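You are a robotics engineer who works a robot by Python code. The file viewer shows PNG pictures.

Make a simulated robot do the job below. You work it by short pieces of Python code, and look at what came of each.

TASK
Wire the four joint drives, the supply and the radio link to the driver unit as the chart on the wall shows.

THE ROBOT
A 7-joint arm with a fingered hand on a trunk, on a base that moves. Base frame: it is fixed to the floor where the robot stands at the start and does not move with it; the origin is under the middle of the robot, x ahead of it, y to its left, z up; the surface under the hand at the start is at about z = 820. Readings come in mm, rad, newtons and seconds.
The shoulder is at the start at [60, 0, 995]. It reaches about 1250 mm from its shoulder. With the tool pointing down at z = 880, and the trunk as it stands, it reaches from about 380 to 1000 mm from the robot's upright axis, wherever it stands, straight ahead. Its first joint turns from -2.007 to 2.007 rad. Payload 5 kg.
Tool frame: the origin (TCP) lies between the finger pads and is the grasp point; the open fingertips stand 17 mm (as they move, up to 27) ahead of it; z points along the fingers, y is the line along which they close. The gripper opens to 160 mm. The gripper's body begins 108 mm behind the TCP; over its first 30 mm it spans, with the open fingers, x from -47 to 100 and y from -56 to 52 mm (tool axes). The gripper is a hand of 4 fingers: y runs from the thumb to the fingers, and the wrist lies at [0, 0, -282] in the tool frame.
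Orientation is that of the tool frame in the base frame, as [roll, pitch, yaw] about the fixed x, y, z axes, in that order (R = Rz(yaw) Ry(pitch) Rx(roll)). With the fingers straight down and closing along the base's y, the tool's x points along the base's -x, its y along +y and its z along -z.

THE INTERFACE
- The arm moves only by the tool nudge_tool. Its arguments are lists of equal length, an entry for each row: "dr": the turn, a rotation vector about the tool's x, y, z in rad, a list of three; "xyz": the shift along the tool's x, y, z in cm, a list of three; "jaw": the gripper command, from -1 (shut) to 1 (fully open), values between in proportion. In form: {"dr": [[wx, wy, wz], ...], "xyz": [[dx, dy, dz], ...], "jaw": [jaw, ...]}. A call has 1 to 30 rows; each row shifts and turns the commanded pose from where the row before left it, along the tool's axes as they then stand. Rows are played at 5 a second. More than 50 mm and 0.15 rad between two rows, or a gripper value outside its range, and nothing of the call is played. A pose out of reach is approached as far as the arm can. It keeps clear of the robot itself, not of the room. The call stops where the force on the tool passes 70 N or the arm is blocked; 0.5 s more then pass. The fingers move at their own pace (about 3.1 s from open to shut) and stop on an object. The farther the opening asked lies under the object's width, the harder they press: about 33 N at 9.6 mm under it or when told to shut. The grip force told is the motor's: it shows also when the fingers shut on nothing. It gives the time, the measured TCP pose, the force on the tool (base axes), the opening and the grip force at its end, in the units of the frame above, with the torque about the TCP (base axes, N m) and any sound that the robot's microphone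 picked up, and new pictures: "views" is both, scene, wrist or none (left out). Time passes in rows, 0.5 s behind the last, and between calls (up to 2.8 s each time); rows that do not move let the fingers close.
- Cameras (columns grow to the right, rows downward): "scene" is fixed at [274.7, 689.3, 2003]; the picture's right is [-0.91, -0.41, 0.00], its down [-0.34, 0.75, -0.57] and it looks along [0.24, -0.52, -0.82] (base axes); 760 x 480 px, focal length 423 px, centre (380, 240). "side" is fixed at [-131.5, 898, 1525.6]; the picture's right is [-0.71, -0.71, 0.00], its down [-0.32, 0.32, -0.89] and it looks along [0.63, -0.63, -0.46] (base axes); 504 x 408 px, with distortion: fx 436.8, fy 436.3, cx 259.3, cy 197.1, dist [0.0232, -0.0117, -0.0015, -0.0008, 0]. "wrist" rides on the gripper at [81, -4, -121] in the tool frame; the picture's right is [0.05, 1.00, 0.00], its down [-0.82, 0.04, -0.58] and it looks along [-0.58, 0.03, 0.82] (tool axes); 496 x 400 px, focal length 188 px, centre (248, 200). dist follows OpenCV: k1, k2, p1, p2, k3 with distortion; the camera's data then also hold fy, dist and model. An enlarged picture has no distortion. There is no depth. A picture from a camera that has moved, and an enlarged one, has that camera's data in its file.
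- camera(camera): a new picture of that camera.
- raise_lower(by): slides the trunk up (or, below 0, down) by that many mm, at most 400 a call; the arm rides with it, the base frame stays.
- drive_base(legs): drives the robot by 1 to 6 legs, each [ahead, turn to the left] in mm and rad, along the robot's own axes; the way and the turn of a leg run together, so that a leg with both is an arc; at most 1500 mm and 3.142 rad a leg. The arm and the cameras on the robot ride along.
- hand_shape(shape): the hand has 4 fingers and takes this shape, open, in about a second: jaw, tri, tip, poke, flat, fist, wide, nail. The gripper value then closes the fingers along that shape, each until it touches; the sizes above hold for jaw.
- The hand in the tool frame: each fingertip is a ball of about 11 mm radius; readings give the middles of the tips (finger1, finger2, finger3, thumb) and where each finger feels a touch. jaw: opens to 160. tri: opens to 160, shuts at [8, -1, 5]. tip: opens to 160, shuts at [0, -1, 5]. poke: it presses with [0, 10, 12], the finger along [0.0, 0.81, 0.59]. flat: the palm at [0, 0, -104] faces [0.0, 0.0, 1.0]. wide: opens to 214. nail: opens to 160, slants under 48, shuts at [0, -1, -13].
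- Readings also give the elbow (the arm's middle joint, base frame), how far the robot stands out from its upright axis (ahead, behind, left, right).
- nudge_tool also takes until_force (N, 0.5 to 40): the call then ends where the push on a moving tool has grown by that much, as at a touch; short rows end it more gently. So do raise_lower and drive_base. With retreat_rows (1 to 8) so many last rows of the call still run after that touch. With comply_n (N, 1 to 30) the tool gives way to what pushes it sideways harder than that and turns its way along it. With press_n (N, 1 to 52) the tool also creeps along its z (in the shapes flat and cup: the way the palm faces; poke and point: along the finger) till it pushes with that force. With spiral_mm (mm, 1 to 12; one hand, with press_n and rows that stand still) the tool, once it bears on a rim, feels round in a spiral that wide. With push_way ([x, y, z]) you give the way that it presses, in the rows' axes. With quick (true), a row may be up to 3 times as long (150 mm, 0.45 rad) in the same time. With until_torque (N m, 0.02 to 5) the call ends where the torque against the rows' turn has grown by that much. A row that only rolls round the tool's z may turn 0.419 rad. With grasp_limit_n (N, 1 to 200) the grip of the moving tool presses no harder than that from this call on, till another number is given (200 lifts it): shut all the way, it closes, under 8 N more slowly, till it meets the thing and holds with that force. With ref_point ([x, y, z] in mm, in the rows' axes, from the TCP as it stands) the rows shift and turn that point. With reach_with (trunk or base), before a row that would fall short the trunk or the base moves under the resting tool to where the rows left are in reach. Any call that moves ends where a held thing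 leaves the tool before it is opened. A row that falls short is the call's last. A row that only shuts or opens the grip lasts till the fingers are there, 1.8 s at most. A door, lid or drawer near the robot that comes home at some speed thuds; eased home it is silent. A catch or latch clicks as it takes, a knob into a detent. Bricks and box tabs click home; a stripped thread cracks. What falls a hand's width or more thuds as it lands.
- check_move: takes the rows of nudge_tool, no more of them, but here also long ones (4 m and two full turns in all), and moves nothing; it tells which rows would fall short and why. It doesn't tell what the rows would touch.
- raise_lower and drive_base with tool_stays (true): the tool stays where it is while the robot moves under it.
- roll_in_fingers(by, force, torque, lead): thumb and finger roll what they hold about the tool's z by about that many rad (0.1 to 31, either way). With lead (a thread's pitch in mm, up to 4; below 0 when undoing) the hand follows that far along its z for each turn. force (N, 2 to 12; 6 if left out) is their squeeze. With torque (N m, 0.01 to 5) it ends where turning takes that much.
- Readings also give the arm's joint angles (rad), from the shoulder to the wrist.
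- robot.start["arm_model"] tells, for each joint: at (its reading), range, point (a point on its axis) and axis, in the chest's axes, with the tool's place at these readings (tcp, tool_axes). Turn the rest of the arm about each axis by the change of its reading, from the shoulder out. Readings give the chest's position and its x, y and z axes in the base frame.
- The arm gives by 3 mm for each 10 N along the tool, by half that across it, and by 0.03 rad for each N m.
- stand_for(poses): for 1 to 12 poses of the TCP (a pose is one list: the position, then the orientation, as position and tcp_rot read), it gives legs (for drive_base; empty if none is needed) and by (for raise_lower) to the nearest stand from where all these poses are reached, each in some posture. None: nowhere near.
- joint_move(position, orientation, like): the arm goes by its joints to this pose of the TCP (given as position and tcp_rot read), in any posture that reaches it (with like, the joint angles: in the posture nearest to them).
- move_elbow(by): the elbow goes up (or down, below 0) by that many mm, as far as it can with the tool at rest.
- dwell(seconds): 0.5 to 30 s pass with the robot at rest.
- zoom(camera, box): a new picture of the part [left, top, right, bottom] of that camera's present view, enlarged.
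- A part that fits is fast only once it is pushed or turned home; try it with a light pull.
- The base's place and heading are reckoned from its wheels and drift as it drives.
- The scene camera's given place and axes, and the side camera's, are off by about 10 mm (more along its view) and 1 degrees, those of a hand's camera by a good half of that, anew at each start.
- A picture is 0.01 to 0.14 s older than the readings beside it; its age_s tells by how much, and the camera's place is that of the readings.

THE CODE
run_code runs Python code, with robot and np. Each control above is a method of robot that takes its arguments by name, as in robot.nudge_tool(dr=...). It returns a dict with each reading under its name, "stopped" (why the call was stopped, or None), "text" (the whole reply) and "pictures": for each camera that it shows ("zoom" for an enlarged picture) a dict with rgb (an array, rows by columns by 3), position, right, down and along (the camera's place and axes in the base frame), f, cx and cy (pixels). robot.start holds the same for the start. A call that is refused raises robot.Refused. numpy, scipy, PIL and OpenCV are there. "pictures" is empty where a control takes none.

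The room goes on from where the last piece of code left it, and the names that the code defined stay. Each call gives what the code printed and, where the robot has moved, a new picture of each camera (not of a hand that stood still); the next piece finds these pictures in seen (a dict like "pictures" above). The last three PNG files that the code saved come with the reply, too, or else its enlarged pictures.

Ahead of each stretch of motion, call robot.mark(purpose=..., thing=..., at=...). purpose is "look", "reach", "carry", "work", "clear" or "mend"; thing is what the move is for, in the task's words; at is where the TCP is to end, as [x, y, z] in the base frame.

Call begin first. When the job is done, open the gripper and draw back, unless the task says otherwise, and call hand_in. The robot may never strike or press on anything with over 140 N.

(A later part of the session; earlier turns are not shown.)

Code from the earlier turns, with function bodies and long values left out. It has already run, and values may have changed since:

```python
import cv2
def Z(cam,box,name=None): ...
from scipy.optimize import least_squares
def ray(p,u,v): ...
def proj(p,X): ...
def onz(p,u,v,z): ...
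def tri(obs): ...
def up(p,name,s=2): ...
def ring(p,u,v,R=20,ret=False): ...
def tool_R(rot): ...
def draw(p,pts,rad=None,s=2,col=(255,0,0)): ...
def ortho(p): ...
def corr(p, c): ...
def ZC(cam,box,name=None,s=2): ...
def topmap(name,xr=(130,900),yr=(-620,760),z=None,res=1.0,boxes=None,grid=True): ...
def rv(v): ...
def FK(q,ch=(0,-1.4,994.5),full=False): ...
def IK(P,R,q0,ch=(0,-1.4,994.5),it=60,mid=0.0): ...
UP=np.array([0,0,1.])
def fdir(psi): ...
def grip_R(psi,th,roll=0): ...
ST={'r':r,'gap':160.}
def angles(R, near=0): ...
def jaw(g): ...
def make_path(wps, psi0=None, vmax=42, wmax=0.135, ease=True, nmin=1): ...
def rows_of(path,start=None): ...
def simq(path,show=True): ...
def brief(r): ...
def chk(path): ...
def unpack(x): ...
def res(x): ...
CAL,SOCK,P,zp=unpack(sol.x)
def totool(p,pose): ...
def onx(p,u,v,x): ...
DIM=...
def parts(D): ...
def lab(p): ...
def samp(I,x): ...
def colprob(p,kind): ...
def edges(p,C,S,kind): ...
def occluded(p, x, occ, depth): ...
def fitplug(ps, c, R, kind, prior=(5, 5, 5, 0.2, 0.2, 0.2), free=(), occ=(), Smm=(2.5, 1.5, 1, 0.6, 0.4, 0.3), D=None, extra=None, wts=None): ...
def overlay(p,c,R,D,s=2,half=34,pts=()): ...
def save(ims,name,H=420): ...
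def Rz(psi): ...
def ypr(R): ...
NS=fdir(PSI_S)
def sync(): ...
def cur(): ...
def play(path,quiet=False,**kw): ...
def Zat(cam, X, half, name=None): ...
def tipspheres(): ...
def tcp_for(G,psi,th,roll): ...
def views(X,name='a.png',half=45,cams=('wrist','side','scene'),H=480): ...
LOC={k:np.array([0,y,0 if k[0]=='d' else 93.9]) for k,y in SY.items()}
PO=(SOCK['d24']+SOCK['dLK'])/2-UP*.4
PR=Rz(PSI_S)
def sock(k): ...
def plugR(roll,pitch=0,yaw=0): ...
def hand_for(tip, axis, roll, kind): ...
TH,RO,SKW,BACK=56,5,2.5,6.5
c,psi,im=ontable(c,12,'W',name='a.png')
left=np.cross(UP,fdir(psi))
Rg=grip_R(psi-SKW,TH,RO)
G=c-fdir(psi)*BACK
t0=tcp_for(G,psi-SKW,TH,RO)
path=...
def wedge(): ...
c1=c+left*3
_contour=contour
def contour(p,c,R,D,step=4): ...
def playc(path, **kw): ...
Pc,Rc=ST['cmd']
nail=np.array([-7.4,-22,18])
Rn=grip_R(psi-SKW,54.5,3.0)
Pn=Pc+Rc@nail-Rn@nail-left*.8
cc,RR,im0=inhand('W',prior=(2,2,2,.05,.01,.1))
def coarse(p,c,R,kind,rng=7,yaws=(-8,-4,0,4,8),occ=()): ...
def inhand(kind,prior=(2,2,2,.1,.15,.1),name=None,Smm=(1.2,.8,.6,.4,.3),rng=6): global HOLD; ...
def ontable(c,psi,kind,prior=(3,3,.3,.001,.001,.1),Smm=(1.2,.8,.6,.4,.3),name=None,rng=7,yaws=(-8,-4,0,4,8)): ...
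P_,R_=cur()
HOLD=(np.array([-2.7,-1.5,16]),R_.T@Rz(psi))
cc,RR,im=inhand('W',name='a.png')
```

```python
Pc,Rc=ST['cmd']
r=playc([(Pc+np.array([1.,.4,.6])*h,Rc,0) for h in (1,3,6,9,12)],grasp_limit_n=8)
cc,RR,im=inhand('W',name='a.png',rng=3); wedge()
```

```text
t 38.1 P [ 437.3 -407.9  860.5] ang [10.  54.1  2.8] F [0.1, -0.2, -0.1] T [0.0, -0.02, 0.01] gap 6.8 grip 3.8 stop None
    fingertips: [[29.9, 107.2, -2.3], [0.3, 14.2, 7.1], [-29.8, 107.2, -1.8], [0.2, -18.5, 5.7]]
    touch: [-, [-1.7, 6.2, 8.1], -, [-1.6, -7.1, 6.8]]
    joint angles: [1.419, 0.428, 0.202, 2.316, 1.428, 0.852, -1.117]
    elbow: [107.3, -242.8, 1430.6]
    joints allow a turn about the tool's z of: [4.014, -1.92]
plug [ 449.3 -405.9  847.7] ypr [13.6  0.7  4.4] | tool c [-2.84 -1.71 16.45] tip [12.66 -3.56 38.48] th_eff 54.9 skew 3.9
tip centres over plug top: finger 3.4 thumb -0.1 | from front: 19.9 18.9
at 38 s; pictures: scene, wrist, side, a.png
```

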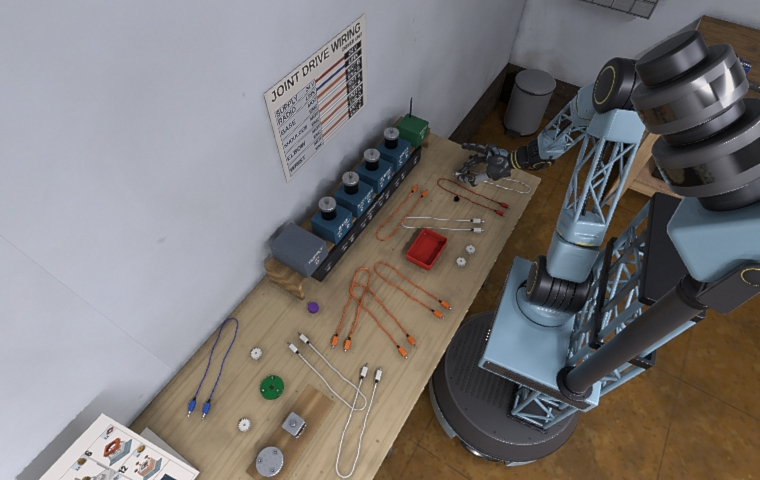

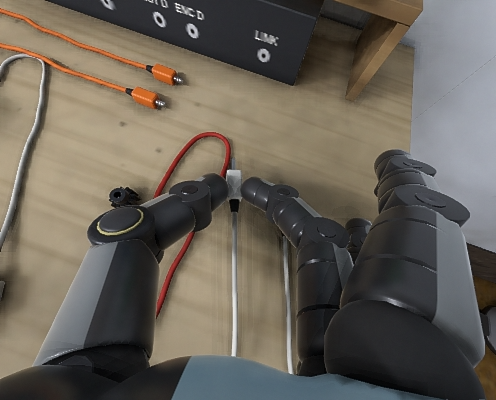

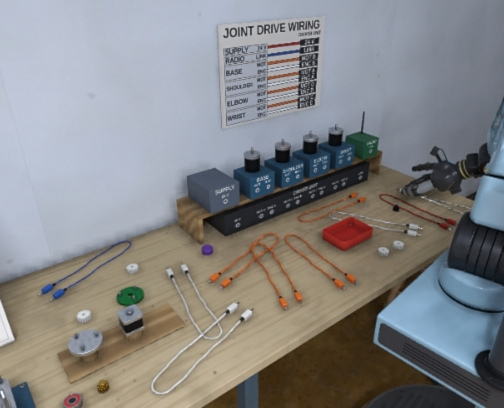

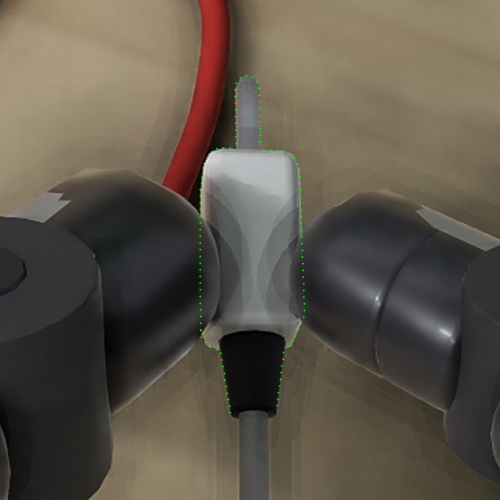

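```python
Pc,Rc=ST['cmd']
r=playc([(Pc+np.array([1.,.4,.8])*h,Rc,0) for h in (1,3,6,10,15,20)],grasp_limit_n=16)
cc,RR,im=inhand('W',name='a.png',rng=3); wedge()
```

```text
t 39.7 P [ 457.3 -399.9  877.9] ang [10.  54.1  2.8] F [-0.7, 0.9, -0.8] T [0.02, -0.01, -0.01] gap 7.0 grip 7.6 stop None
    fingertips: [[29.8, 95.4, 3.9], [0.4, 13.4, 6.1], [-28.9, 95.2, 3.2], [0.3, -16.4, 3.9]]
    touch: [-, [-3.3, 6.6, 7.9], -, [-1.1, -7.3, 5.9]]
    joint angles: [1.389, 0.396, 0.22, 2.316, 1.442, 0.836, -1.073]
    elbow: [109.5, -224.4, 1439.8]
    joints allow a turn about the tool's z of: [4.014, -1.92]
plug [ 467.5 -398.2  863.8] ypr [13.3  0.7  5.8] | tool c [-3.08 -1.76 16.42] tip [12.46 -3.5  38.43] th_eff 54.8 skew 3.7
tip centres over plug top: finger 4.4 thumb 1.1 | from front: 20.4 20.3
at 40 s; pictures: scene, wrist, side, a.png
```

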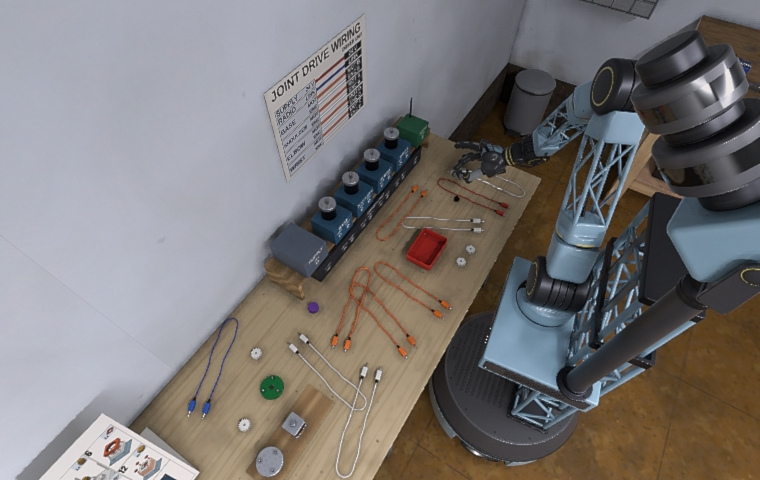

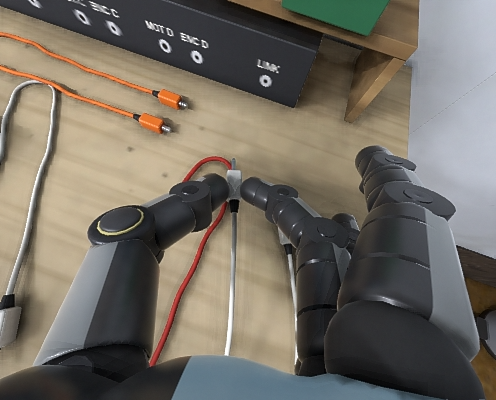

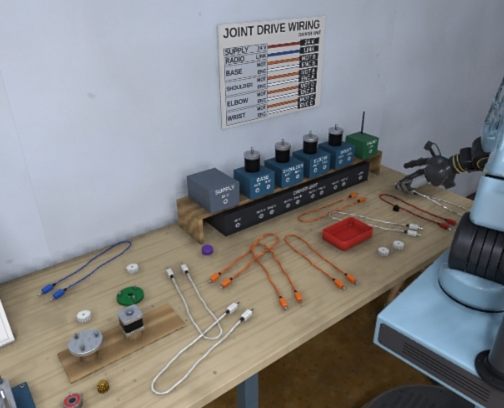

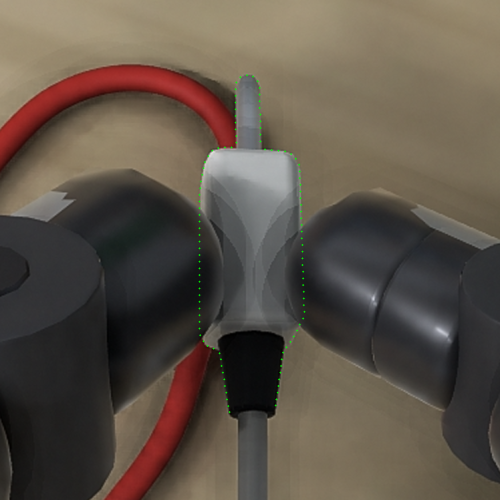

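```python
Pt,ps_,th_,ro_=hand_for(sock('dED')-NS*12+UP*3,NS,8,'W'); print(Pt,ps_,th_)
P_,R_=cur()
path=make_path([(Pt+[-50,-30,40],ps_+7,th_,ro_-1,0),(Pt,ps_,th_,ro_,0)],vmax=18,wmax=.06); print(len(path))
r=play(path,grasp_limit_n=14)
cc,RR,im=inhand('W',name='a.png',rng=3); wedge()
views(sock('dED')-NS*15,'b.png',half=45)
```

```text
[ 582.5605 -305.413   859.4331] -11.560556193716437 55.30757214794151
12
t 42.6 P [ 582.7 -303.2  861.8] ang [-11.   55.4   7.9] F [0.4, -0.1, 0.7] T [-0.02, 0.01, -0.01] gap 6.6 grip 6.0 stop None
    fingertips: [[29.8, 95.4, 3.9], [0.4, 13.4, 6.1], [-28.9, 95.2, 3.2], [0.3, -16.4, 3.9]]
    touch: [-, [-3.2, 6.4, 7.8], -, [-1.6, -6.7, 5.7]]
    joint angles: [1.082, 0.384, 0.452, 2.508, 2.801, 0.649, -1.813]
    elbow: [182.7, -187.1, 1445.3]
    joints allow a turn about the tool's z of: [4.887, 0.0]
    off aim [ 1.61  1.13 -0.36] [ 0.01 -0.11  0.29]
plug [ 596.  -306.4  846.8] ypr [-7.4 -0.4  1.7] | tool c [-3.13 -1.9  16.8 ] tip [12.52 -3.69 38.73] th_eff 54.5 skew 3.8
tip centres over plug top: finger 5.0 thumb 1.1 | from front: 20.7 20.5
at 43 s; pictures: scene, wrist, side, a.png, b.png
```

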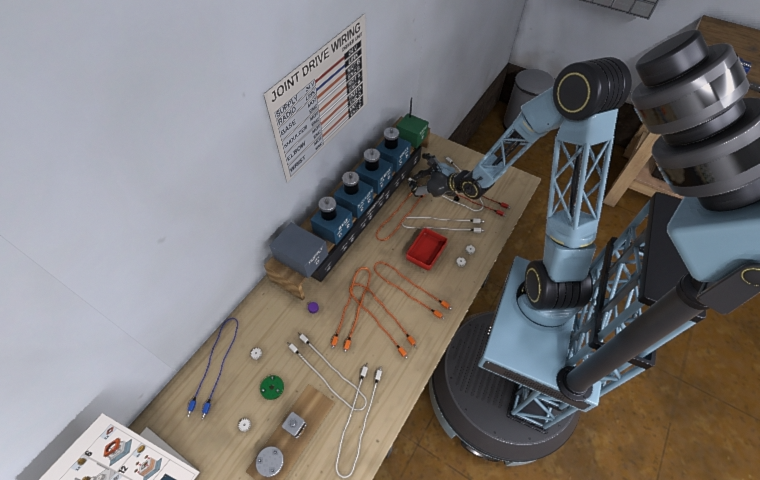

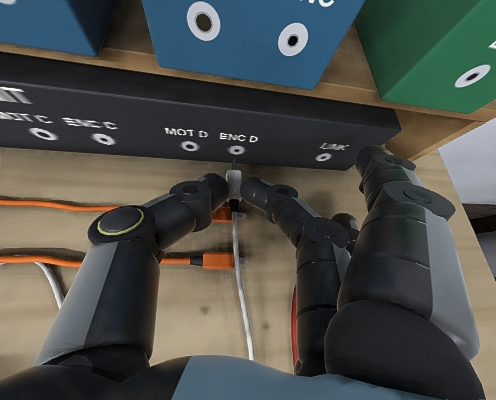

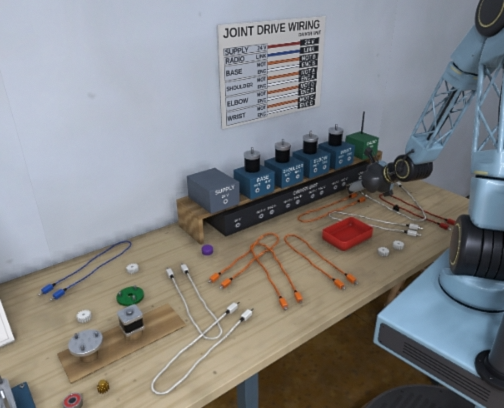

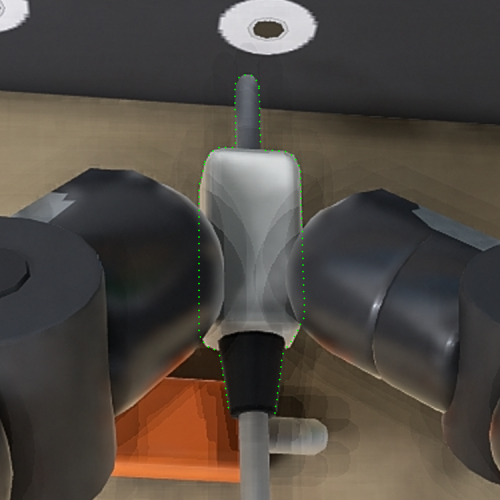

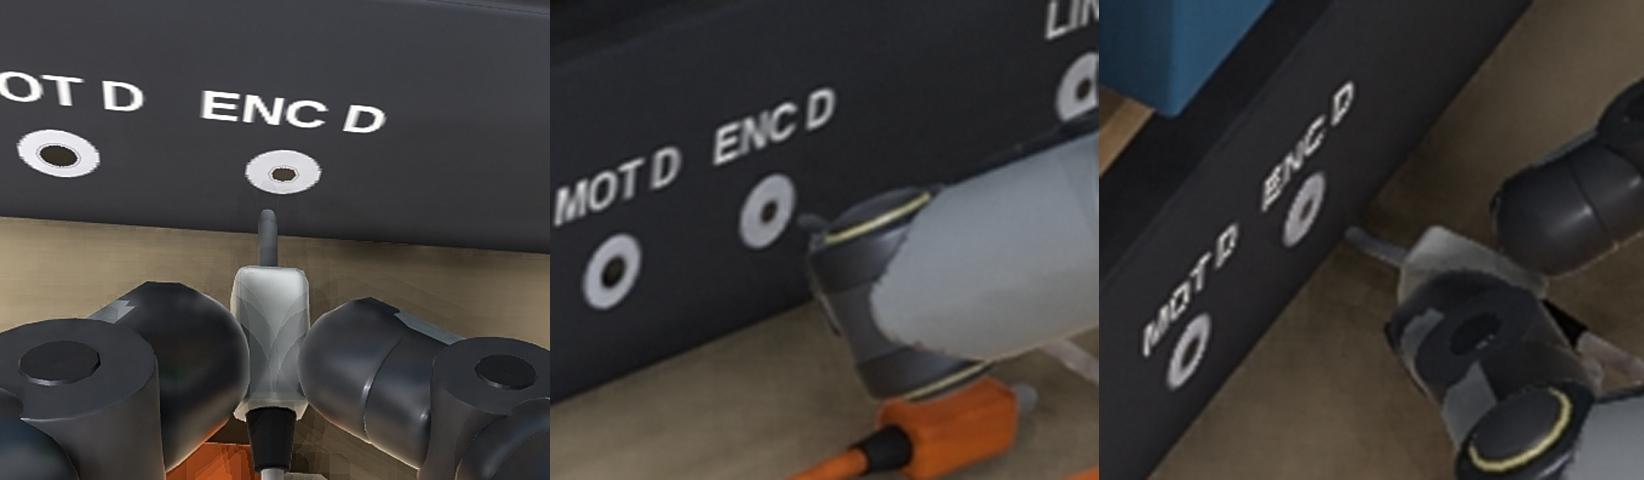

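```python
RRING=7.0
an2=np.linspace(0,2*np.pi,48,endpoint=False); RC=np.stack([0*an2,np.cos(an2),np.sin(an2)],1)
USED=set()
def panelfit(freeR=False,show=None,skip=()):
    # where the panel stands in the frame of the present hand reading
    base=corr(ST['wpic'],CAL['wrist']); ps=[]
    for k in LOC:
        X=sock(k); 
        if k in USED or k in skip or (X-base['position'])@base['along']<25: continue
        u,v=proj(base,X)
        if 6<u<490 and 6<v<394 and np.linalg.norm(X-base['position'])<330: ps.append((k,Zat('wrist',X,12)))
    piv=np.mean([sock(k) for k,_ in ps],0); x=np.r_[np.zeros(6),RRING]
    def W(x,L): return piv+x[:3]+(PO+L@PR.T-piv)@rv(x[3:6]).T
    for S in (3.5,2,1,.6,.4):
        obs=[]
        for k,p in ps:
            X=W(x,LOC[k]+RC*x[6]); uv=proj(p,X); sc=p['f']/((X.mean(0)-p['position'])@p['along'])
            t=np.roll(uv,-1,0)-np.roll(uv,1,0); n=np.stack([t[:,1],-t[:,0]],1); n/=np.linalg.norm(n,axis=1)[:,None]; n*=np.sign(((uv-uv.mean(0))*n).sum(1))[:,None]
            if 'mn' not in p: p['mn']=cv2.GaussianBlur(p['rgb'].min(2).astype(np.float32),(0,0),max(1,sc*.08))
            s=np.arange(-S*sc-2,S*sc+2.01,.5); V=samp(p['mn'],uv[:,None]+n[:,None]*s[None,:,None]); G=(V[:,:-8]-V[:,8:]); s=s[4:-4]
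            Gw=G*np.exp(-.5*(s/(S*sc))**2); i=Gw.argmax(1); gm=G[np.arange(len(i)),i]
            w=np.clip(G-gm[:,None]*.6,0,None)*(np.abs(s[None]-s[i][:,None])<max(3,sc*.3)); d=(w*s).sum(1)/(w.sum(1)+1e-6)
            ok=(gm>18)&(uv>3).all(1)&(uv[:,0]<493)&(uv[:,1]<397)
            if ok.sum()<20: ok[:]=False
            obs.append((k,p,uv+n*d[:,None],n,ok*1.,sc))
        def f(x):
            r=[]
            for k,p,E,n,w,sc in obs:
                e=((proj(p,W(x,LOC[k]+RC*x[6]))-E)*n).sum(1)/(max(.15,S*.3)*sc); r.append(np.sign(e)*np.sqrt(np.log1p(e*e))*w*.6)
            r.append(x[:3]/2.5); r.append(x[3:6]/.005); r.append([(x[6]-RRING)/(1 if freeR else .03)]); return np.concatenate(r)
        s_=least_squares(f,x,x_scale=[1,1,1,.01,.01,.01,1]); x=s_.x
    rep=[]
    for k,p,E,n,w,sc in obs:
        e=((proj(p,W(x,LOC[k]+RC*x[6]))-E)*n).sum(1)/sc; rep.append('%s:%d/%.2f'%(k,w.sum(),np.median(np.abs(e[w>0])) if w.sum() else 9))
    print('panel shift',(PR.T@x[:3]).round(2),'turn',np.degrees(PR.T@x[3:6]).round(2),'R %.2f'%x[6],' '.join(rep))
    ST['pan']=(W(x,np.zeros(3)),rv(x[3:6])@PR)
    return ST['pan']
def pinoff(k,kind):
    O,Rp=ST['pan']; P_,R_=cur(); ax=R_@HOLD[1][:,0]; tip=P_+R_@HOLD[0]+ax*(13+DIM[kind]['lp'])
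    e=Rp.T@(tip-O)-LOC[k]; a=Rp.T@ax
    print(k,'pin tip: in %.2f left %.2f up %.2f | yaw %.1f pitch(up) %.1f'%(*e,np.degrees(np.arctan2(a[1],a[0])),np.degrees(np.arcsin(a[2]))))
    return e,a
panelfit(freeR=True); pinoff('dED','W')
O,Rp=ST['pan']; P_,R_=cur(); tip=P_+R_@HOLD[0]+R_@HOLD[1][:,0]*27
tipw=PO+PR@(Rp.T@(tip-O))
ims=[]
for cam in ('side','scene'):
    p=Zat(cam,sock('dED'),20); im=cv2.resize(p['rgb'],None,fx=5,fy=5,interpolation=cv2.INTER_CUBIC)
    for X in (sock('dED'),tipw,tipw-NS*1.72):
        u,v=proj(p,X)*5; cv2.drawMarker(im,(int(u),int(v)),(255,0,255),cv2.MARKER_CROSS,10,1)
    u,v=(proj(p,sock('dED'))*5).astype(int); ims.append(im[v-150:v+200,u-150:u+250])
save(ims,'a.png',450)
```

```text
panel shift [ 0.64 -1.9  -0.63] turn [ 0.01  0.07 -0.1 ] R 7.13 WM:48/0.04 WE:48/0.05 RAD:48/0.04 dMC:48/0.03 dEC:48/0.04 dMD:48/0.04 dED:48/0.04 dLK:48/0.03
dED pin tip: in -10.83 left 3.58 up 3.19 | yaw 0.5 pitch(up) 0.5
at 43 s; pictures: a.png
```

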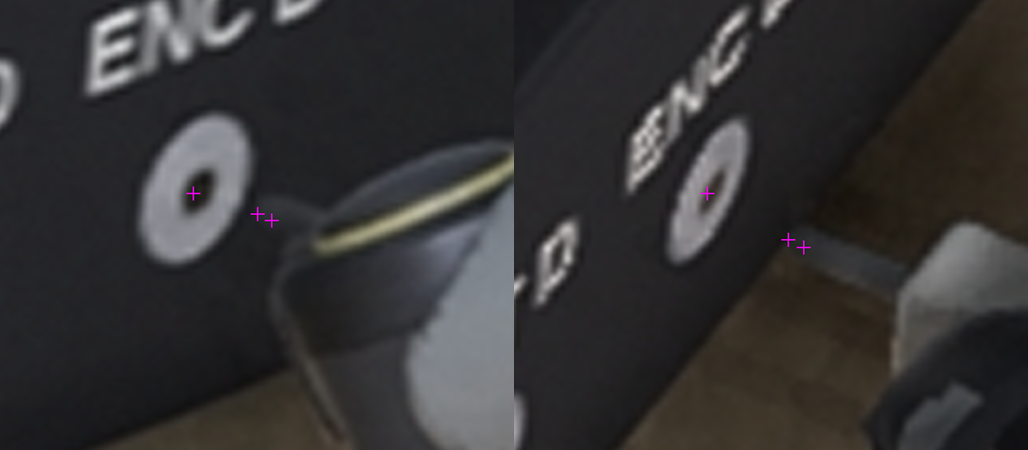

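```python
RRING=7.13
def rel(ds,gap=None,rots=None,about=None,frame=None,quiet=False,**kw):
    # cumulative shifts (panel axes: in, left, up) from the commanded pose
    P_,R_=cur(); F=PR if frame is None else frame; path=[]
    for i,d in enumerate(ds):
        g=ST['gap'] if gap is None else (gap[i] if np.ndim(gap) else gap)
        Q=np.eye(3) if rots is None else rv(F@np.radians(rots[i])); A=P_ if about is None else about
        path.append((A+Q@(P_-A)+F@np.array(d,float),Q@R_,g))
    r=robot.nudge_tool(**rows_of(path),**kw); ST['r']=r; ST['gap']=path[-1][2]; sync()
    if not quiet: brief(r); print('    F panel',(PR.T@np.array(r.get('mean force',r['force']))).round(1))
    return r
e,a=pinoff('dED','W')
d=np.array([-2,0,-.3])-e
print(robot.check_move(**rows_of([(P_+PR@(d+[x,0,0]),R_,0) for x in (0,8,18)]))['text'])
robot.mark(purpose='work',thing='plug the white lead into ENC D',at=(P_+PR@(d+[16,0,0])).round().tolist())
r=rel([d*[.35,.6,.6],d*[.75,1,1],d])
cc,RR,im=inhand('W',name='a.png',rng=2); panelfit(); e,a=pinoff('dED','W')
```

```text
dED pin tip: in -10.83 left 3.58 up 3.19 | yaw 0.5 pitch(up) 0.5
every row is in reach
fingertips at the last pose, as now bent (base frame): [[611.0, -404.0, 892.0], [611.0, -325.0, 855.0], [576.0, -404.0, 844.0], [615.0, -295.0, 852.0]]
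t 43.5 P [ 592.2 -308.6  857.2] ang [-11.   55.4   7.9] F [-0.3, 0.4, -0.7] T [0.0, 0.01, -0.02] gap 6.6 grip 6.0 stop None
    fingertips: [[29.8, 95.4, 3.9], [0.4, 13.4, 6.1], [-28.9, 95.2, 3.2], [0.3, -16.4, 3.9]]
    touch: [-, [-3.5, 5.9, 8.4], -, [-2.6, -7.5, 5.7]]
    joint angles: [1.07, 0.401, 0.445, 2.489, 2.805, 0.648, -1.819]
    elbow: [189.7, -192.5, 1437.5]
    joints allow a turn about the tool's z of: [4.887, 0.0]
    F panel [-0.4  0.4 -0.7]
plug [ 603.9 -309.9  842.4] ypr [-6.8 -4.   3.3] | tool c [-4.5  -1.99 19.37] tip [12.5  -3.82 40.27] th_eff 50.9 skew 3.9
panel shift [-0.92 -0.68  1.1 ] turn [-0.01  0.01 -0.1 ] R 7.13 WM:47/0.05 WE:48/0.05 RAD:35/0.03 dMC:48/0.03 dEC:48/0.04 dMD:48/0.04 dED:47/0.04 dLK:48/0.02
dED pin tip: in -1.09 left 0.28 up -1.22 | yaw 1.1 pitch(up) 4.0
at 44 s; pictures: scene, wrist, side, a.png
```

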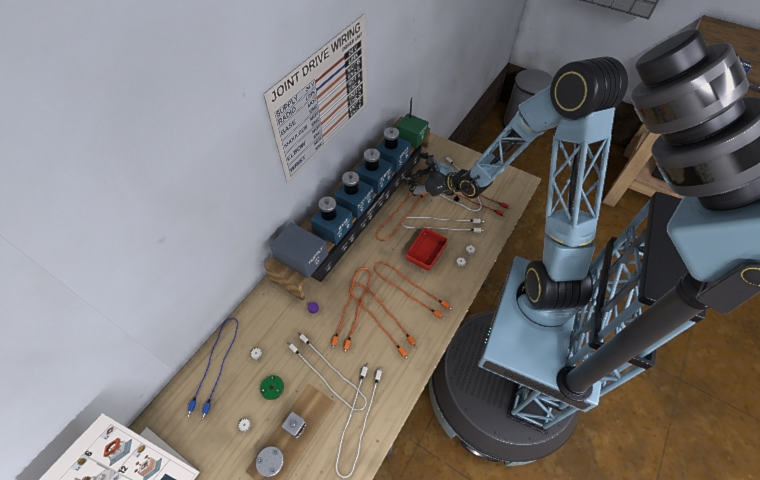

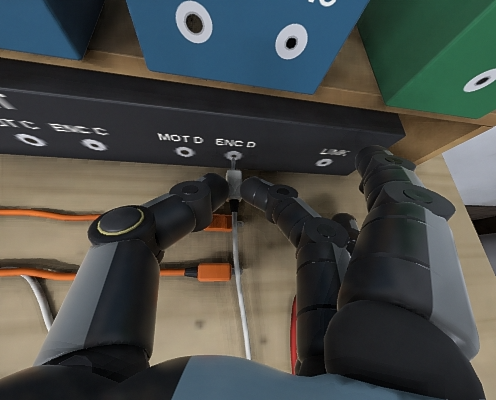

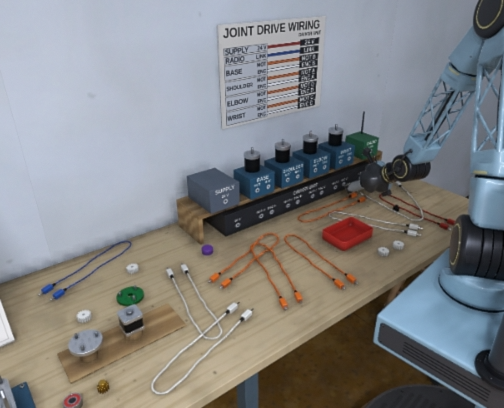

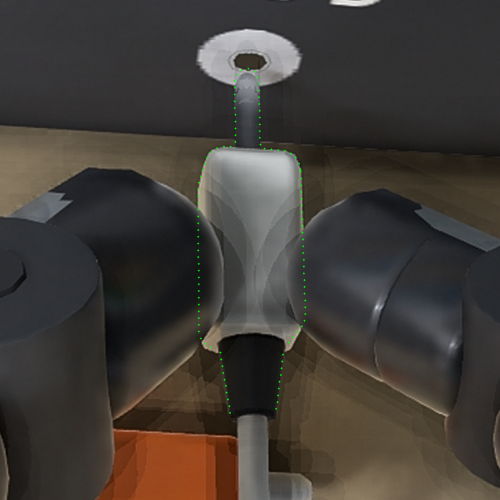

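```python
def inhand(kind,name=None,Smm=(1.0,.7,.5,.35,.3),rng=0,sh=.03,sp=.05,quiet=False):
    global HOLD
    P_,R_=cur(); c0=P_+R_@HOLD[0]; R0_=R_@HOLD[1]; p=Zat('wrist',c0,36); occ=tipspheres()
    piv=np.array([-7,0,6.5]); h0=c0+R0_@piv; u0=R0_[:,2].copy()
    if rng: c0,R0_=coarse(p,c0,R0_,kind,rng=rng,occ=occ,yaws=(-4,0,4))
    cc,RR,_=fitplug([p],c0,R0_,kind,prior=(2,2,2,.02,sp,.1),occ=occ,Smm=Smm,extra=lambda c,R: np.array([(c+R@piv-h0)@u0/sh]))
    HOLD=(R_.T@(cc-P_),R_.T@RR); ax=HOLD[1][:,0]; tip=HOLD[0]+ax*(13+DIM[kind]['lp'])
    if not quiet: print('plug',cc.round(1),'ypr',ypr(RR).round(1),'| tool c',HOLD[0].round(2),'tip',tip.round(2),'th_eff %.1f skew %.1f'%(np.degrees(np.arctan2(ax[2],ax[0])),np.degrees(np.arcsin(-ax[1]))))
    im=overlay(p,cc,RR,DIM[kind])
    if name: save([im],name,500)
    return cc,RR,im
def fixedviews(k,kind,cams=('side','scene')):
    O,Rp=ST['pan']; P_,R_=cur(); c=P_+R_@HOLD[0]; R=R_@HOLD[1]
    cw=PO+PR@(Rp.T@(c-O)); Rw=PR@Rp.T@R; ims=[]
    for cam in cams:
        p=Zat(cam,sock(k),20); s=5; im=cv2.resize(p['rgb'],None,fx=s,fy=s,interpolation=cv2.INTER_CUBIC)
        for X in list(proj(p,sock(k)+RC[::3]@PR.T*RRING))+list(contour(p,cw,Rw,DIM[kind],step=2.5)[:,4:6]):
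            cv2.circle(im,(int(X[0]*s),int(X[1]*s)),1,(0,255,0),-1)
        u,v=(proj(p,sock(k))*s).astype(int); ims.append(im[max(0,v-150):v+250,max(0,u-130):u+400])
    return ims
ax=np.array([12.52,-3.69,38.73])-[-3.13,-1.9,16.8]; ax/=np.linalg.norm(ax)
yv=np.cross(HOLD[1][:,2],ax); yv/=np.linalg.norm(yv); HOLD=(np.array([-3.08,-1.85,16.55]),np.stack([ax,yv,np.cross(ax,yv)],1))
cc,RR,im=inhand('W'); e,a=pinoff('dED','W'); save([im]+fixedviews('dED','W'),'a.png',450)
```

```text
plug [ 602.6 -309.4  845.1] ypr [-7.4  0.4  2.5] | tool c [-3.05 -1.91 16.75] tip [12.27 -3.74 38.91] th_eff 55.3 skew 3.9
dED pin tip: in -2.34 left 0.36 up -0.62 | yaw 0.5 pitch(up) -0.4
at 44 s; pictures: a.png
```

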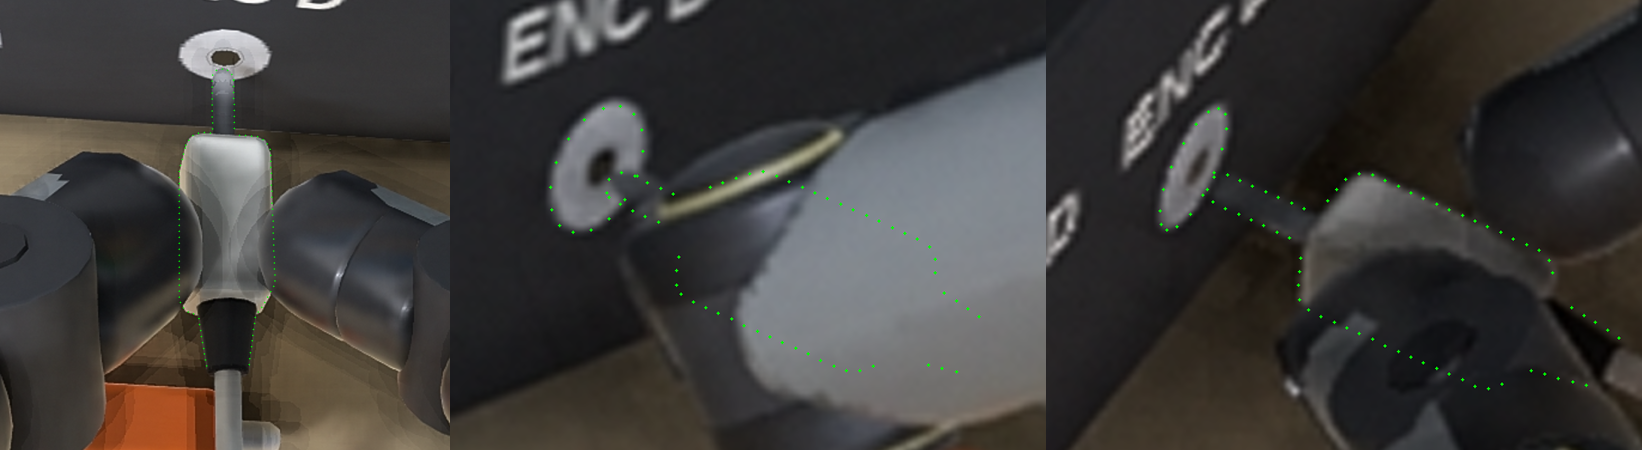

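```python
r=rel([[x,-.36,.5] for x in (1,3,5,7,9,11,13,15,17,18)],until_force=5)
cc,RR,im=inhand('W',rng=3); panelfit(skip=('dED',)); e,a=pinoff('dED','W'); save([im]+fixedviews('dED','W'),'a.png',450)
```

```text
t 44.3 P [ 592.2 -308.6  857.1] ang [-10.9  55.4   7.9] F [-0.4, -0.4, -0.3] T [0.0, 0.01, -0.02] gap 0.0 grip 5.2 stop stopped in row 2: the held thing left the tool; the commanded pose is now the measured one
    fingertips: [[30.1, 123.9, -14.2], [-0.4, 9.1, 7.4], [-30.5, 123.3, -13.9], [0.0, -11.9, 5.7]]
    joint angles: [1.068, 0.401, 0.443, 2.489, 2.805, 0.648, -1.819]
    elbow: [189.7, -192.5, 1437.5]
    joints allow a turn about the tool's z of: [4.887, 0.0]
    stopped in row 2: the held thing left the tool; the commanded pose is now the measured one
    F panel [-0.3 -0.5 -0.3]
plug [ 603.4 -311.5  845. ] ypr [-7.  -0.2  2.3] | tool c [-2.67 -0.15 17.77] tip [12.9  -2.14 39.74] th_eff 54.7 skew 4.2
panel shift [-0.79 -0.79  1.02] turn [-0.01  0.02 -0.1 ] R 7.13 WM:46/0.04 WE:48/0.05 RAD:35/0.03 dMC:48/0.03 dEC:48/0.04 dMD:48/0.03 dLK:48/0.03
dED pin tip: in -1.46 left -1.33 up -0.40 | yaw 0.9 pitch(up) 0.2
at 44 s; pictures: scene, wrist, side, a.png
```

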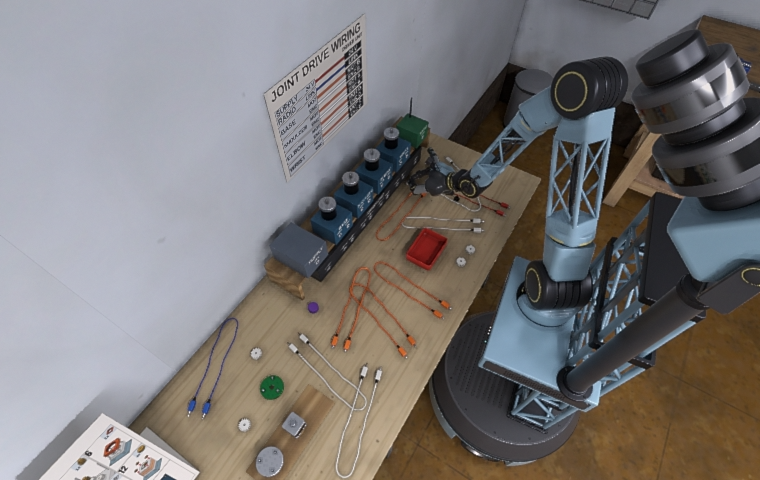

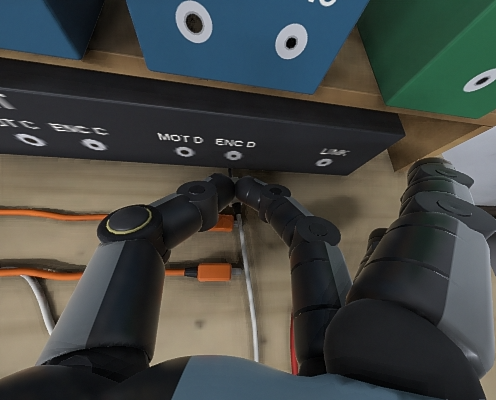

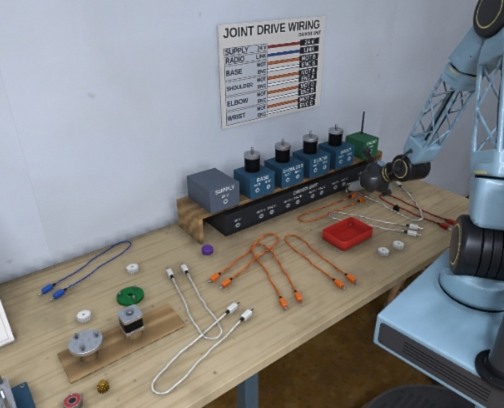

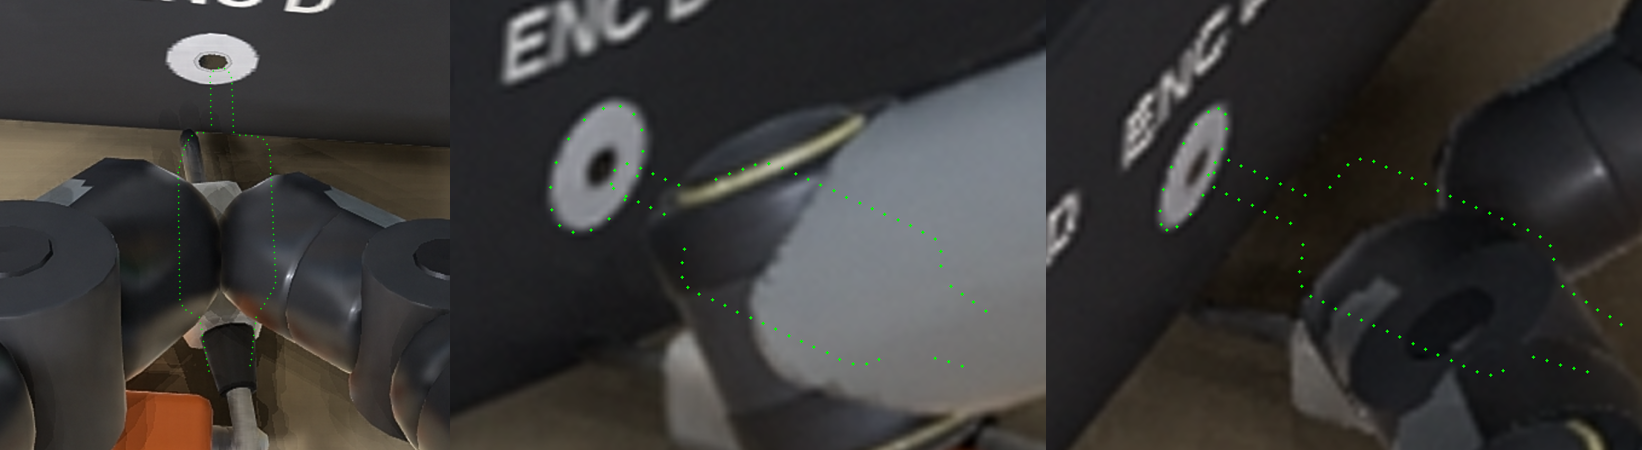

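```python
robot.mark(purpose='mend',thing='white lead, first plug (slipped out)',at=[590,-310,838])
r=rel([[-1,0,1],[-2,0,3],[-3,0,5]],gap=19,grasp_limit_n=200)
c=np.array([600,-308,826.3]); views(c,'a.png',half=55)
```

```text
t 45.3 P [ 587.8 -308.1  862.8] ang [-10.9  55.4   7.9] F [-0.4, 0.3, -0.2] T [0.01, 0.04, -0.01] gap 19.3 grip 0.0 stop None
    fingertips: [[29.5, 121.4, -12.3], [-0.5, 20.3, 5.9], [-29.5, 125.1, -14.5], [-0.2, -21.5, 3.9]]
    joint angles: [1.077, 0.386, 0.447, 2.492, 2.791, 0.637, -1.803]
    elbow: [182.3, -188.4, 1442.4]
    joints allow a turn about the tool's z of: [4.887, 0.0]
    F panel [-0.4  0.2 -0.2]
at 45 s; pictures: scene, wrist, side, a.png
```

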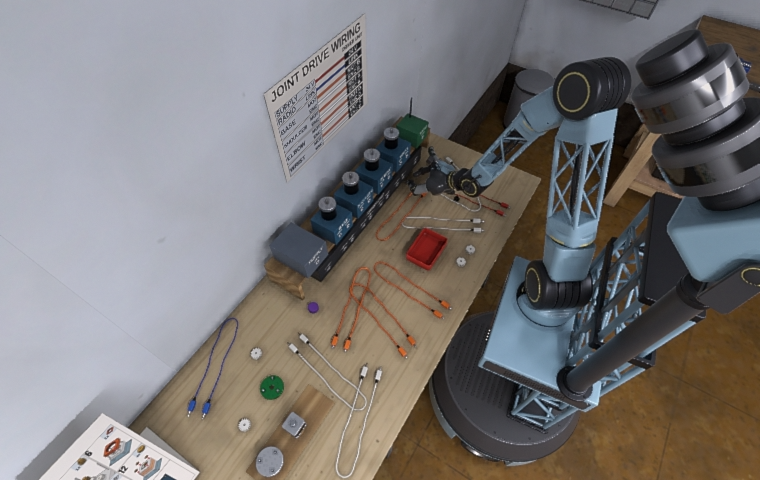

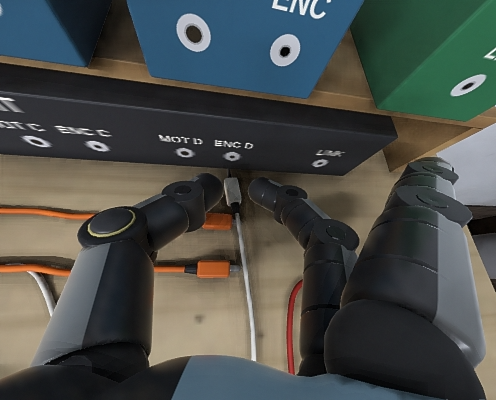

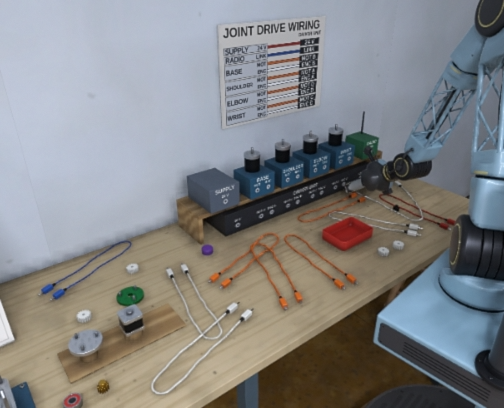

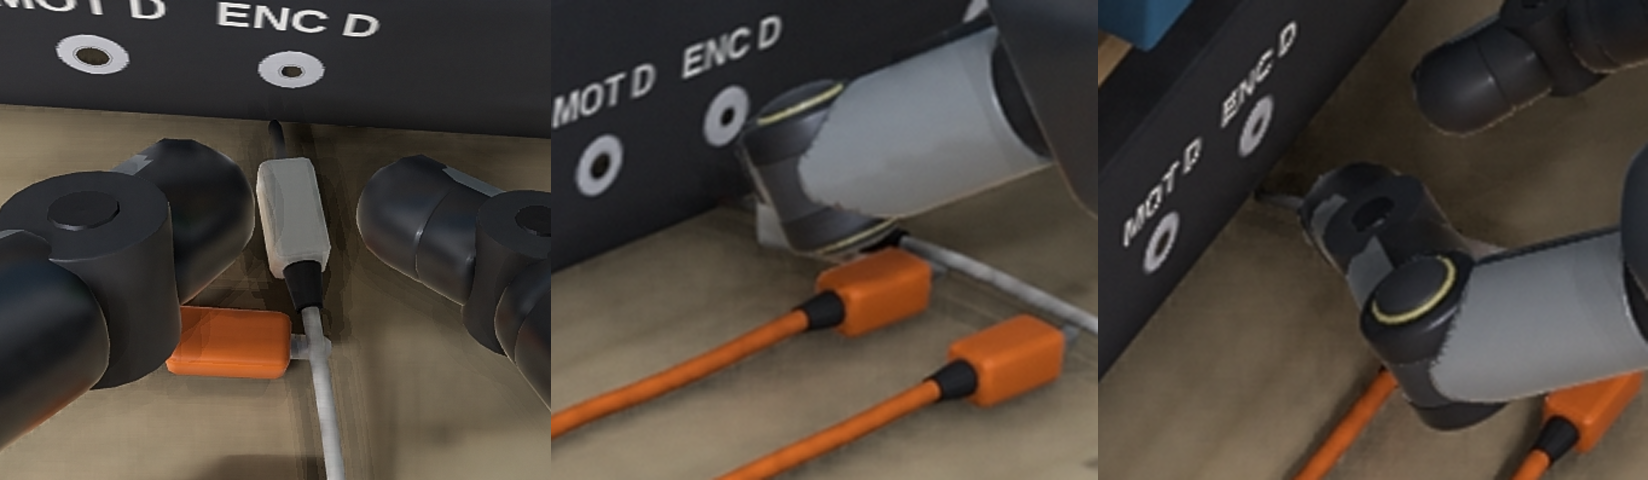

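```python
panelfit(); O,Rp=ST['pan']; zt=O[2]-24.9; print('table z here',zt)
p=Zat('wrist',c,45); occ=tipspheres()
c0,R0_=coarse(p,np.array([600,-309,zt+6.5]),Rz(-2),'W',rng=8,occ=occ,yaws=(-8,-4,0,4,8))
cc,RR,_=fitplug([p],c0,R0_,'W',prior=(3,3,3,.01,.1,.1),occ=occ,Smm=(1.2,.8,.6,.4,.3),extra=lambda c,R:np.array([((c+R@[13,0,-6.5])[2]-zt)/.05]))
print(cc,ypr(RR),Rp.T@(cc-O)-LOC['dED'])
co,Ro=coarse(p,np.array([577.2,-294.1,zt+6.5]),Rz(-100),'O',rng=6,occ=occ); co,Ro,_=fitplug([p],co,Ro,'O',prior=(3,3,.05,.001,.001,.1),occ=occ,Smm=(1,.6,.4)); print(co,ypr(Ro))
save([overlay(p,cc,RR,DIM['W']),overlay(p,co,Ro,DIM['O'])],'a.png',450)
# hand as capsules (tool frame) at about 17 mm opening
def handcaps(g=17):
    h=(g-17)/2
    return [('ftip',[0,19+h,6],[0,38+h,-13],10.5),('fDIP',[-7,38+h,-13],[7,38+h,-13],10.5),('fmid',[0,38+h,-13],[0,54,-51],12),('fPIP',[-7,54,-51],[7,54,-51],13),('fprox',[0,54,-51],[0,42,-104],13),
     ('ttip',[0,-21-h,4.5],[0,-34-h,-19],12.5),('tDIP',[-8,-34-h,-19],[8,-34-h,-19],12),('tmid',[0,-34-h,-19],[0,-58,-54],14),('tMCP',[-8,-58,-54],[8,-58,-54],16),('tprox',[0,-58,-54],[0,-40,-104],16),
     ('f3',[-30,124,-14],[-30,42,-104],11),('f1',[30,124,-14],[30,42,-104],11)]
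def boxdist(Pt,Rt,cb,Rb,hb,g=17):
    out={}
    for nm,a,b,r in handcaps(g):
        X=Pt+(np.array(a)+np.linspace(0,1,25)[:,None]*(np.array(b)-a))@Rt.T; q=np.abs((X-cb)@Rb)-hb
        out[nm]=np.linalg.norm(np.maximum(q,0),axis=1).min()-r
    return {k:round(v,1) for k,v in out.items() if v<8}
psi=ypr(RR)[0]
for TH,RO in ((45,1),(50,2),(56,4)):
  for BACK in (4,7):
    G=cc-fdir(psi)*BACK; G[2]=zt+15; Pt=tcp_for(G,psi-2.5,TH,RO); Rt=grip_R(psi-2.5,TH,RO)
    print(TH,BACK,boxdist(Pt,Rt,co,Ro,np.array([13,6.5,6.5])),'face',boxdist(Pt,Rt,O+Rp@[50,0,0],Rp,np.array([50,400,200])))
```

```text
panel shift [-0.06 -1.2   0.77] turn [-0.03 -0.03  0.05] R 7.13 WM:48/0.04 WE:48/0.05 RAD:48/0.04 dMC:48/0.04 dEC:48/0.04 dMD:48/0.03 dED:48/0.04 dLK:48/0.03
table z here 820.2046237417295
[ 604.3466 -312.1568  828.575 ] [0.5469 8.546  0.2537] [-28.199   -1.7866 -16.6152]
[ 577.4371 -294.7226  826.7084] [-100.286    -0.005    -0.0034]
45 4 {'ttip': np.float64(-0.5), 'tDIP': np.float64(1.6), 'tmid': np.float64(5.3)} face {'f1': np.float64(1.1)}
45 7 {'ttip': np.float64(-2.5), 'tDIP': np.float64(1.5), 'tmid': np.float64(5.2)} face {'f1': np.float64(4.0)}
50 4 {'ttip': np.float64(-1.8), 'tDIP': np.float64(-0.8), 'tmid': np.float64(3.2)} face {'f1': np.float64(4.2)}
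50 7 {'ttip': np.float64(-3.6), 'tDIP': np.float64(-1.0), 'tmid': np.float64(3.1)} face {'f1': np.float64(7.2)}
56 4 {'ttip': np.float64(-3.9), 'tDIP': np.float64(-4.2), 'tmid': np.float64(0.2)} face {}
56 7 {'ttip': np.float64(-5.4), 'tDIP': np.float64(-4.5), 'tmid': np.float64(0.0)} face {}
at 45 s; pictures: a.png
```

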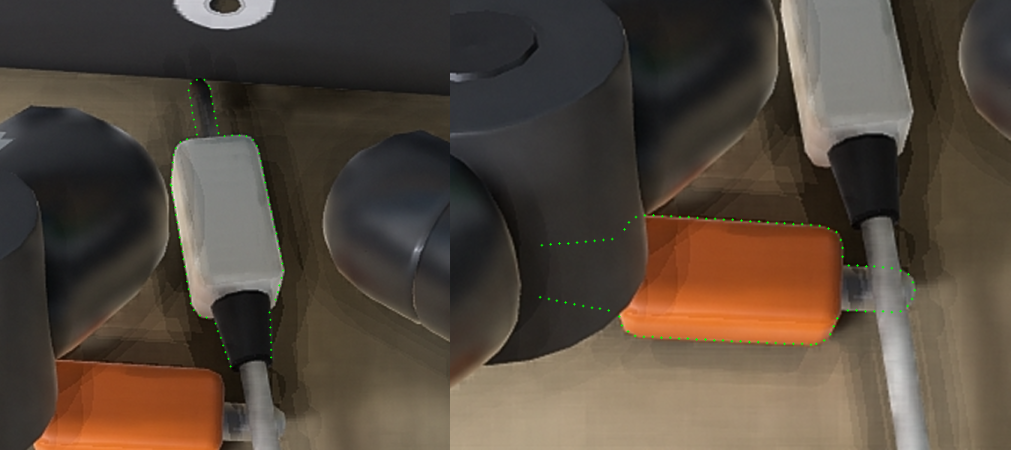

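```python
TH,RO,SKW,BACK=45,1.5,2.5,5
G=cc-fdir(psi)*BACK; G[2]=zt; t0=tcp_for(G,psi-SKW,TH,RO); Rg=grip_R(psi-SKW,TH,RO)
path=make_path([(t0+UP*28,psi-SKW,TH+1,RO+.5,19),(t0+UP*14.3,psi-SKW,TH,RO,19)],vmax=6,wmax=.05); path+=[path[-1]]*2; chk(path)
r=play(path); ST['cmd']=path[-1][:2]
P_,R_=cur(); HOLD=(R_.T@(cc-P_),R_.T@RR)
c_,R2_,im=inhand('W',rng=3,sh=.3); wedge(); save([im],'a.png',450)
```

```text
12 rows; every row is in reach
fingertips at the last pose, as now bent (base frame): [[602.0, -432.0, 872.0], [598.0, -331.0, 835.0], [558.0, -435.0, 831.0], [598.0, -289.0, 835.0]]
t 48.2 P [ 594.9 -310.6  839.3] ang [-2.  44.9  1.3] F [1.0, 0.1, 4.9] T [0.09, -0.04, -0.05] gap 20.4 grip 0.1 stop None
    mean force: [0.86, 0.63, 3.97]
    fingertips: [[29.5, 121.4, -12.3], [-0.5, 20.3, 5.9], [-29.5, 125.1, -14.5], [-0.2, -21.5, 3.9]]
    touch: [-, -, -, [-8.4, -25.9, 9.2]]
    joint angles: [1.319, 0.468, 0.674, 2.347, 2.32, 0.286, -1.47]
    elbow: [150.7, -238.7, 1426.0]
    joints allow a turn about the tool's z of: [5.061, -0.873]
    off aim [-1.61  0.44  0.98] [ 0.11 -0.08 -0.06]
plug [ 602.8 -312.7  828.6] ypr [0.8 7.9 1.6] | tool c [-1.33  0.45 13.79] tip [14.93 -0.93 35.31] th_eff 52.9 skew 2.9
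tip centres over plug top: finger -0.2 thumb -0.7 | from front: 19.8 19.1
at 48 s; pictures: scene, wrist, side, a.png
```

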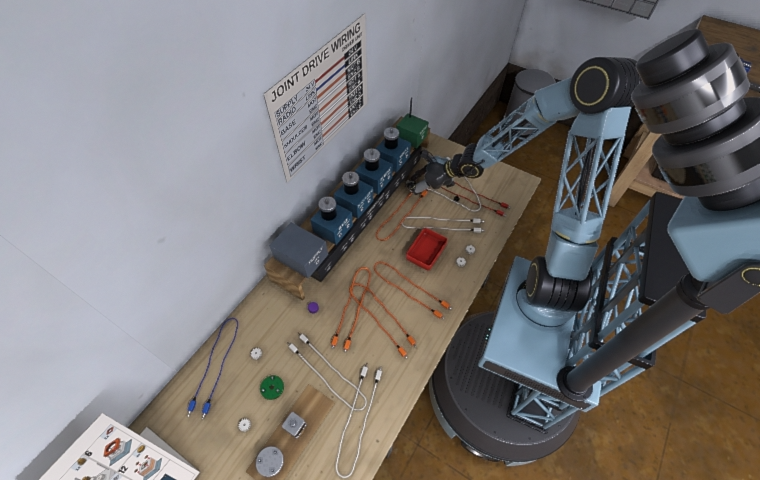

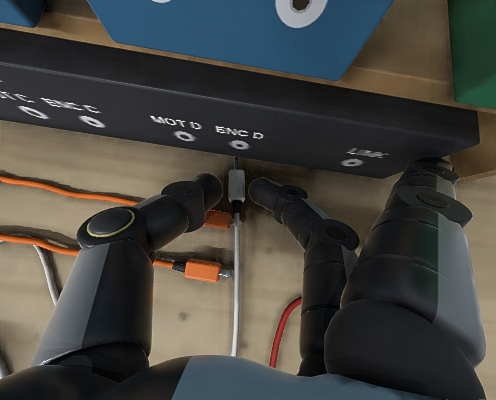

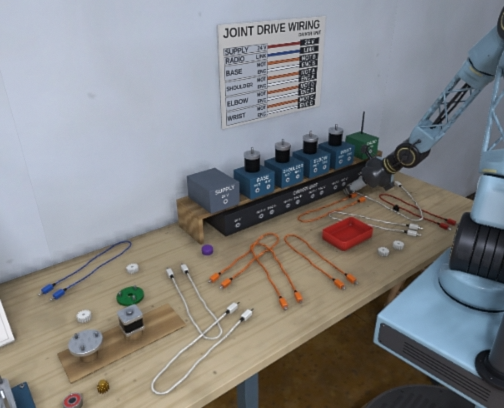

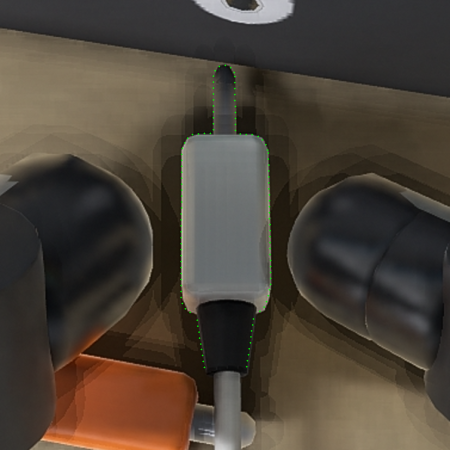

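```python
Pc,Rc=ST['cmd']
r=playc([(Pc,Rc,9)]*3)
c_,R2_,im0=inhand('W',rng=3,sh=.1); wedge()
robot.mark(purpose='carry',thing='white lead, first plug to ENC D',at=(sock('dED')-NS*38+UP*14).round().tolist())
r=playc([(Pc+UP*h-NS*h*.25,Rc,9) for h in (2,5,9,13)])
c_,R2_,im=inhand('W',rng=3,sh=.1); wedge(); save([im0,im],'a.png',450)
```

```text
t 49.9 P [ 592.4 -314.   840.3] ang [-2.6 44.8  2.3] F [-4.1, -2.0, 5.1] T [-0.47, 0.06, -0.35] gap 10.3 grip 6.2 stop None
    mean force: [-1.15, -0.15, 4.21]
    fingertips: [[30.1, 108.2, -0.6], [0.3, 13.7, 6.4], [-29.8, 115.4, -7.3], [0.2, -16.9, 4.8]]
    touch: [[36.3, 108.3, 5.2], [-1.0, 5.3, 6.5], [-35.6, 113.5, -1.1], [-0.6, -6.9, 5.2]]
    joint angles: [1.29, 0.45, 0.641, 2.354, 2.354, 0.298, -1.496]
    elbow: [156.6, -234.6, 1429.3]
    joints allow a turn about the tool's z of: [5.061, -0.873]
plug [ 600.9 -315.1  829.2] ypr [ 0.4  6.3 -3.2] | tool c [-1.57 -0.31 13.04] tip [15.31 -1.86 34.05] th_eff 51.2 skew 3.3
tip centres over plug top: finger -1.2 thumb 0.4 | from front: 17.8 17.3
t 51.2 P [ 590.7 -310.5  849.2] ang [-2.2 44.9  1.5] F [-2.9, -0.4, 0.1] T [-0.04, -0.02, -0.23] gap 10.2 grip 5.4 stop None
    fingertips: [[29.6, 105.0, -0.4], [0.3, 13.7, 6.4], [-30.0, 96.7, 3.0], [0.2, -16.9, 4.8]]
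    touch: [[37.0, 106.1, 6.0], [-0.7, 6.2, 5.7], [-37.4, 97.0, 9.9], [-1.5, -7.4, 5.2]]
    joint angles: [1.354, 0.443, 0.709, 2.353, 2.288, 0.269, -1.428]
    elbow: [142.9, -230.8, 1431.3]
    joints allow a turn about the tool's z of: [5.061, -1.222]
plug [ 599.7 -311.7  839.7] ypr [ 1.1  5.9 -4.3] | tool c [-1.53 -0.2  13.  ] tip [15.52 -1.9  33.87] th_eff 50.8 skew 3.6
tip centres over plug top: finger -1.6 thumb 0.9 | from front: 17.8 17.2
at 51 s; pictures: scene, wrist, side, a.png
```

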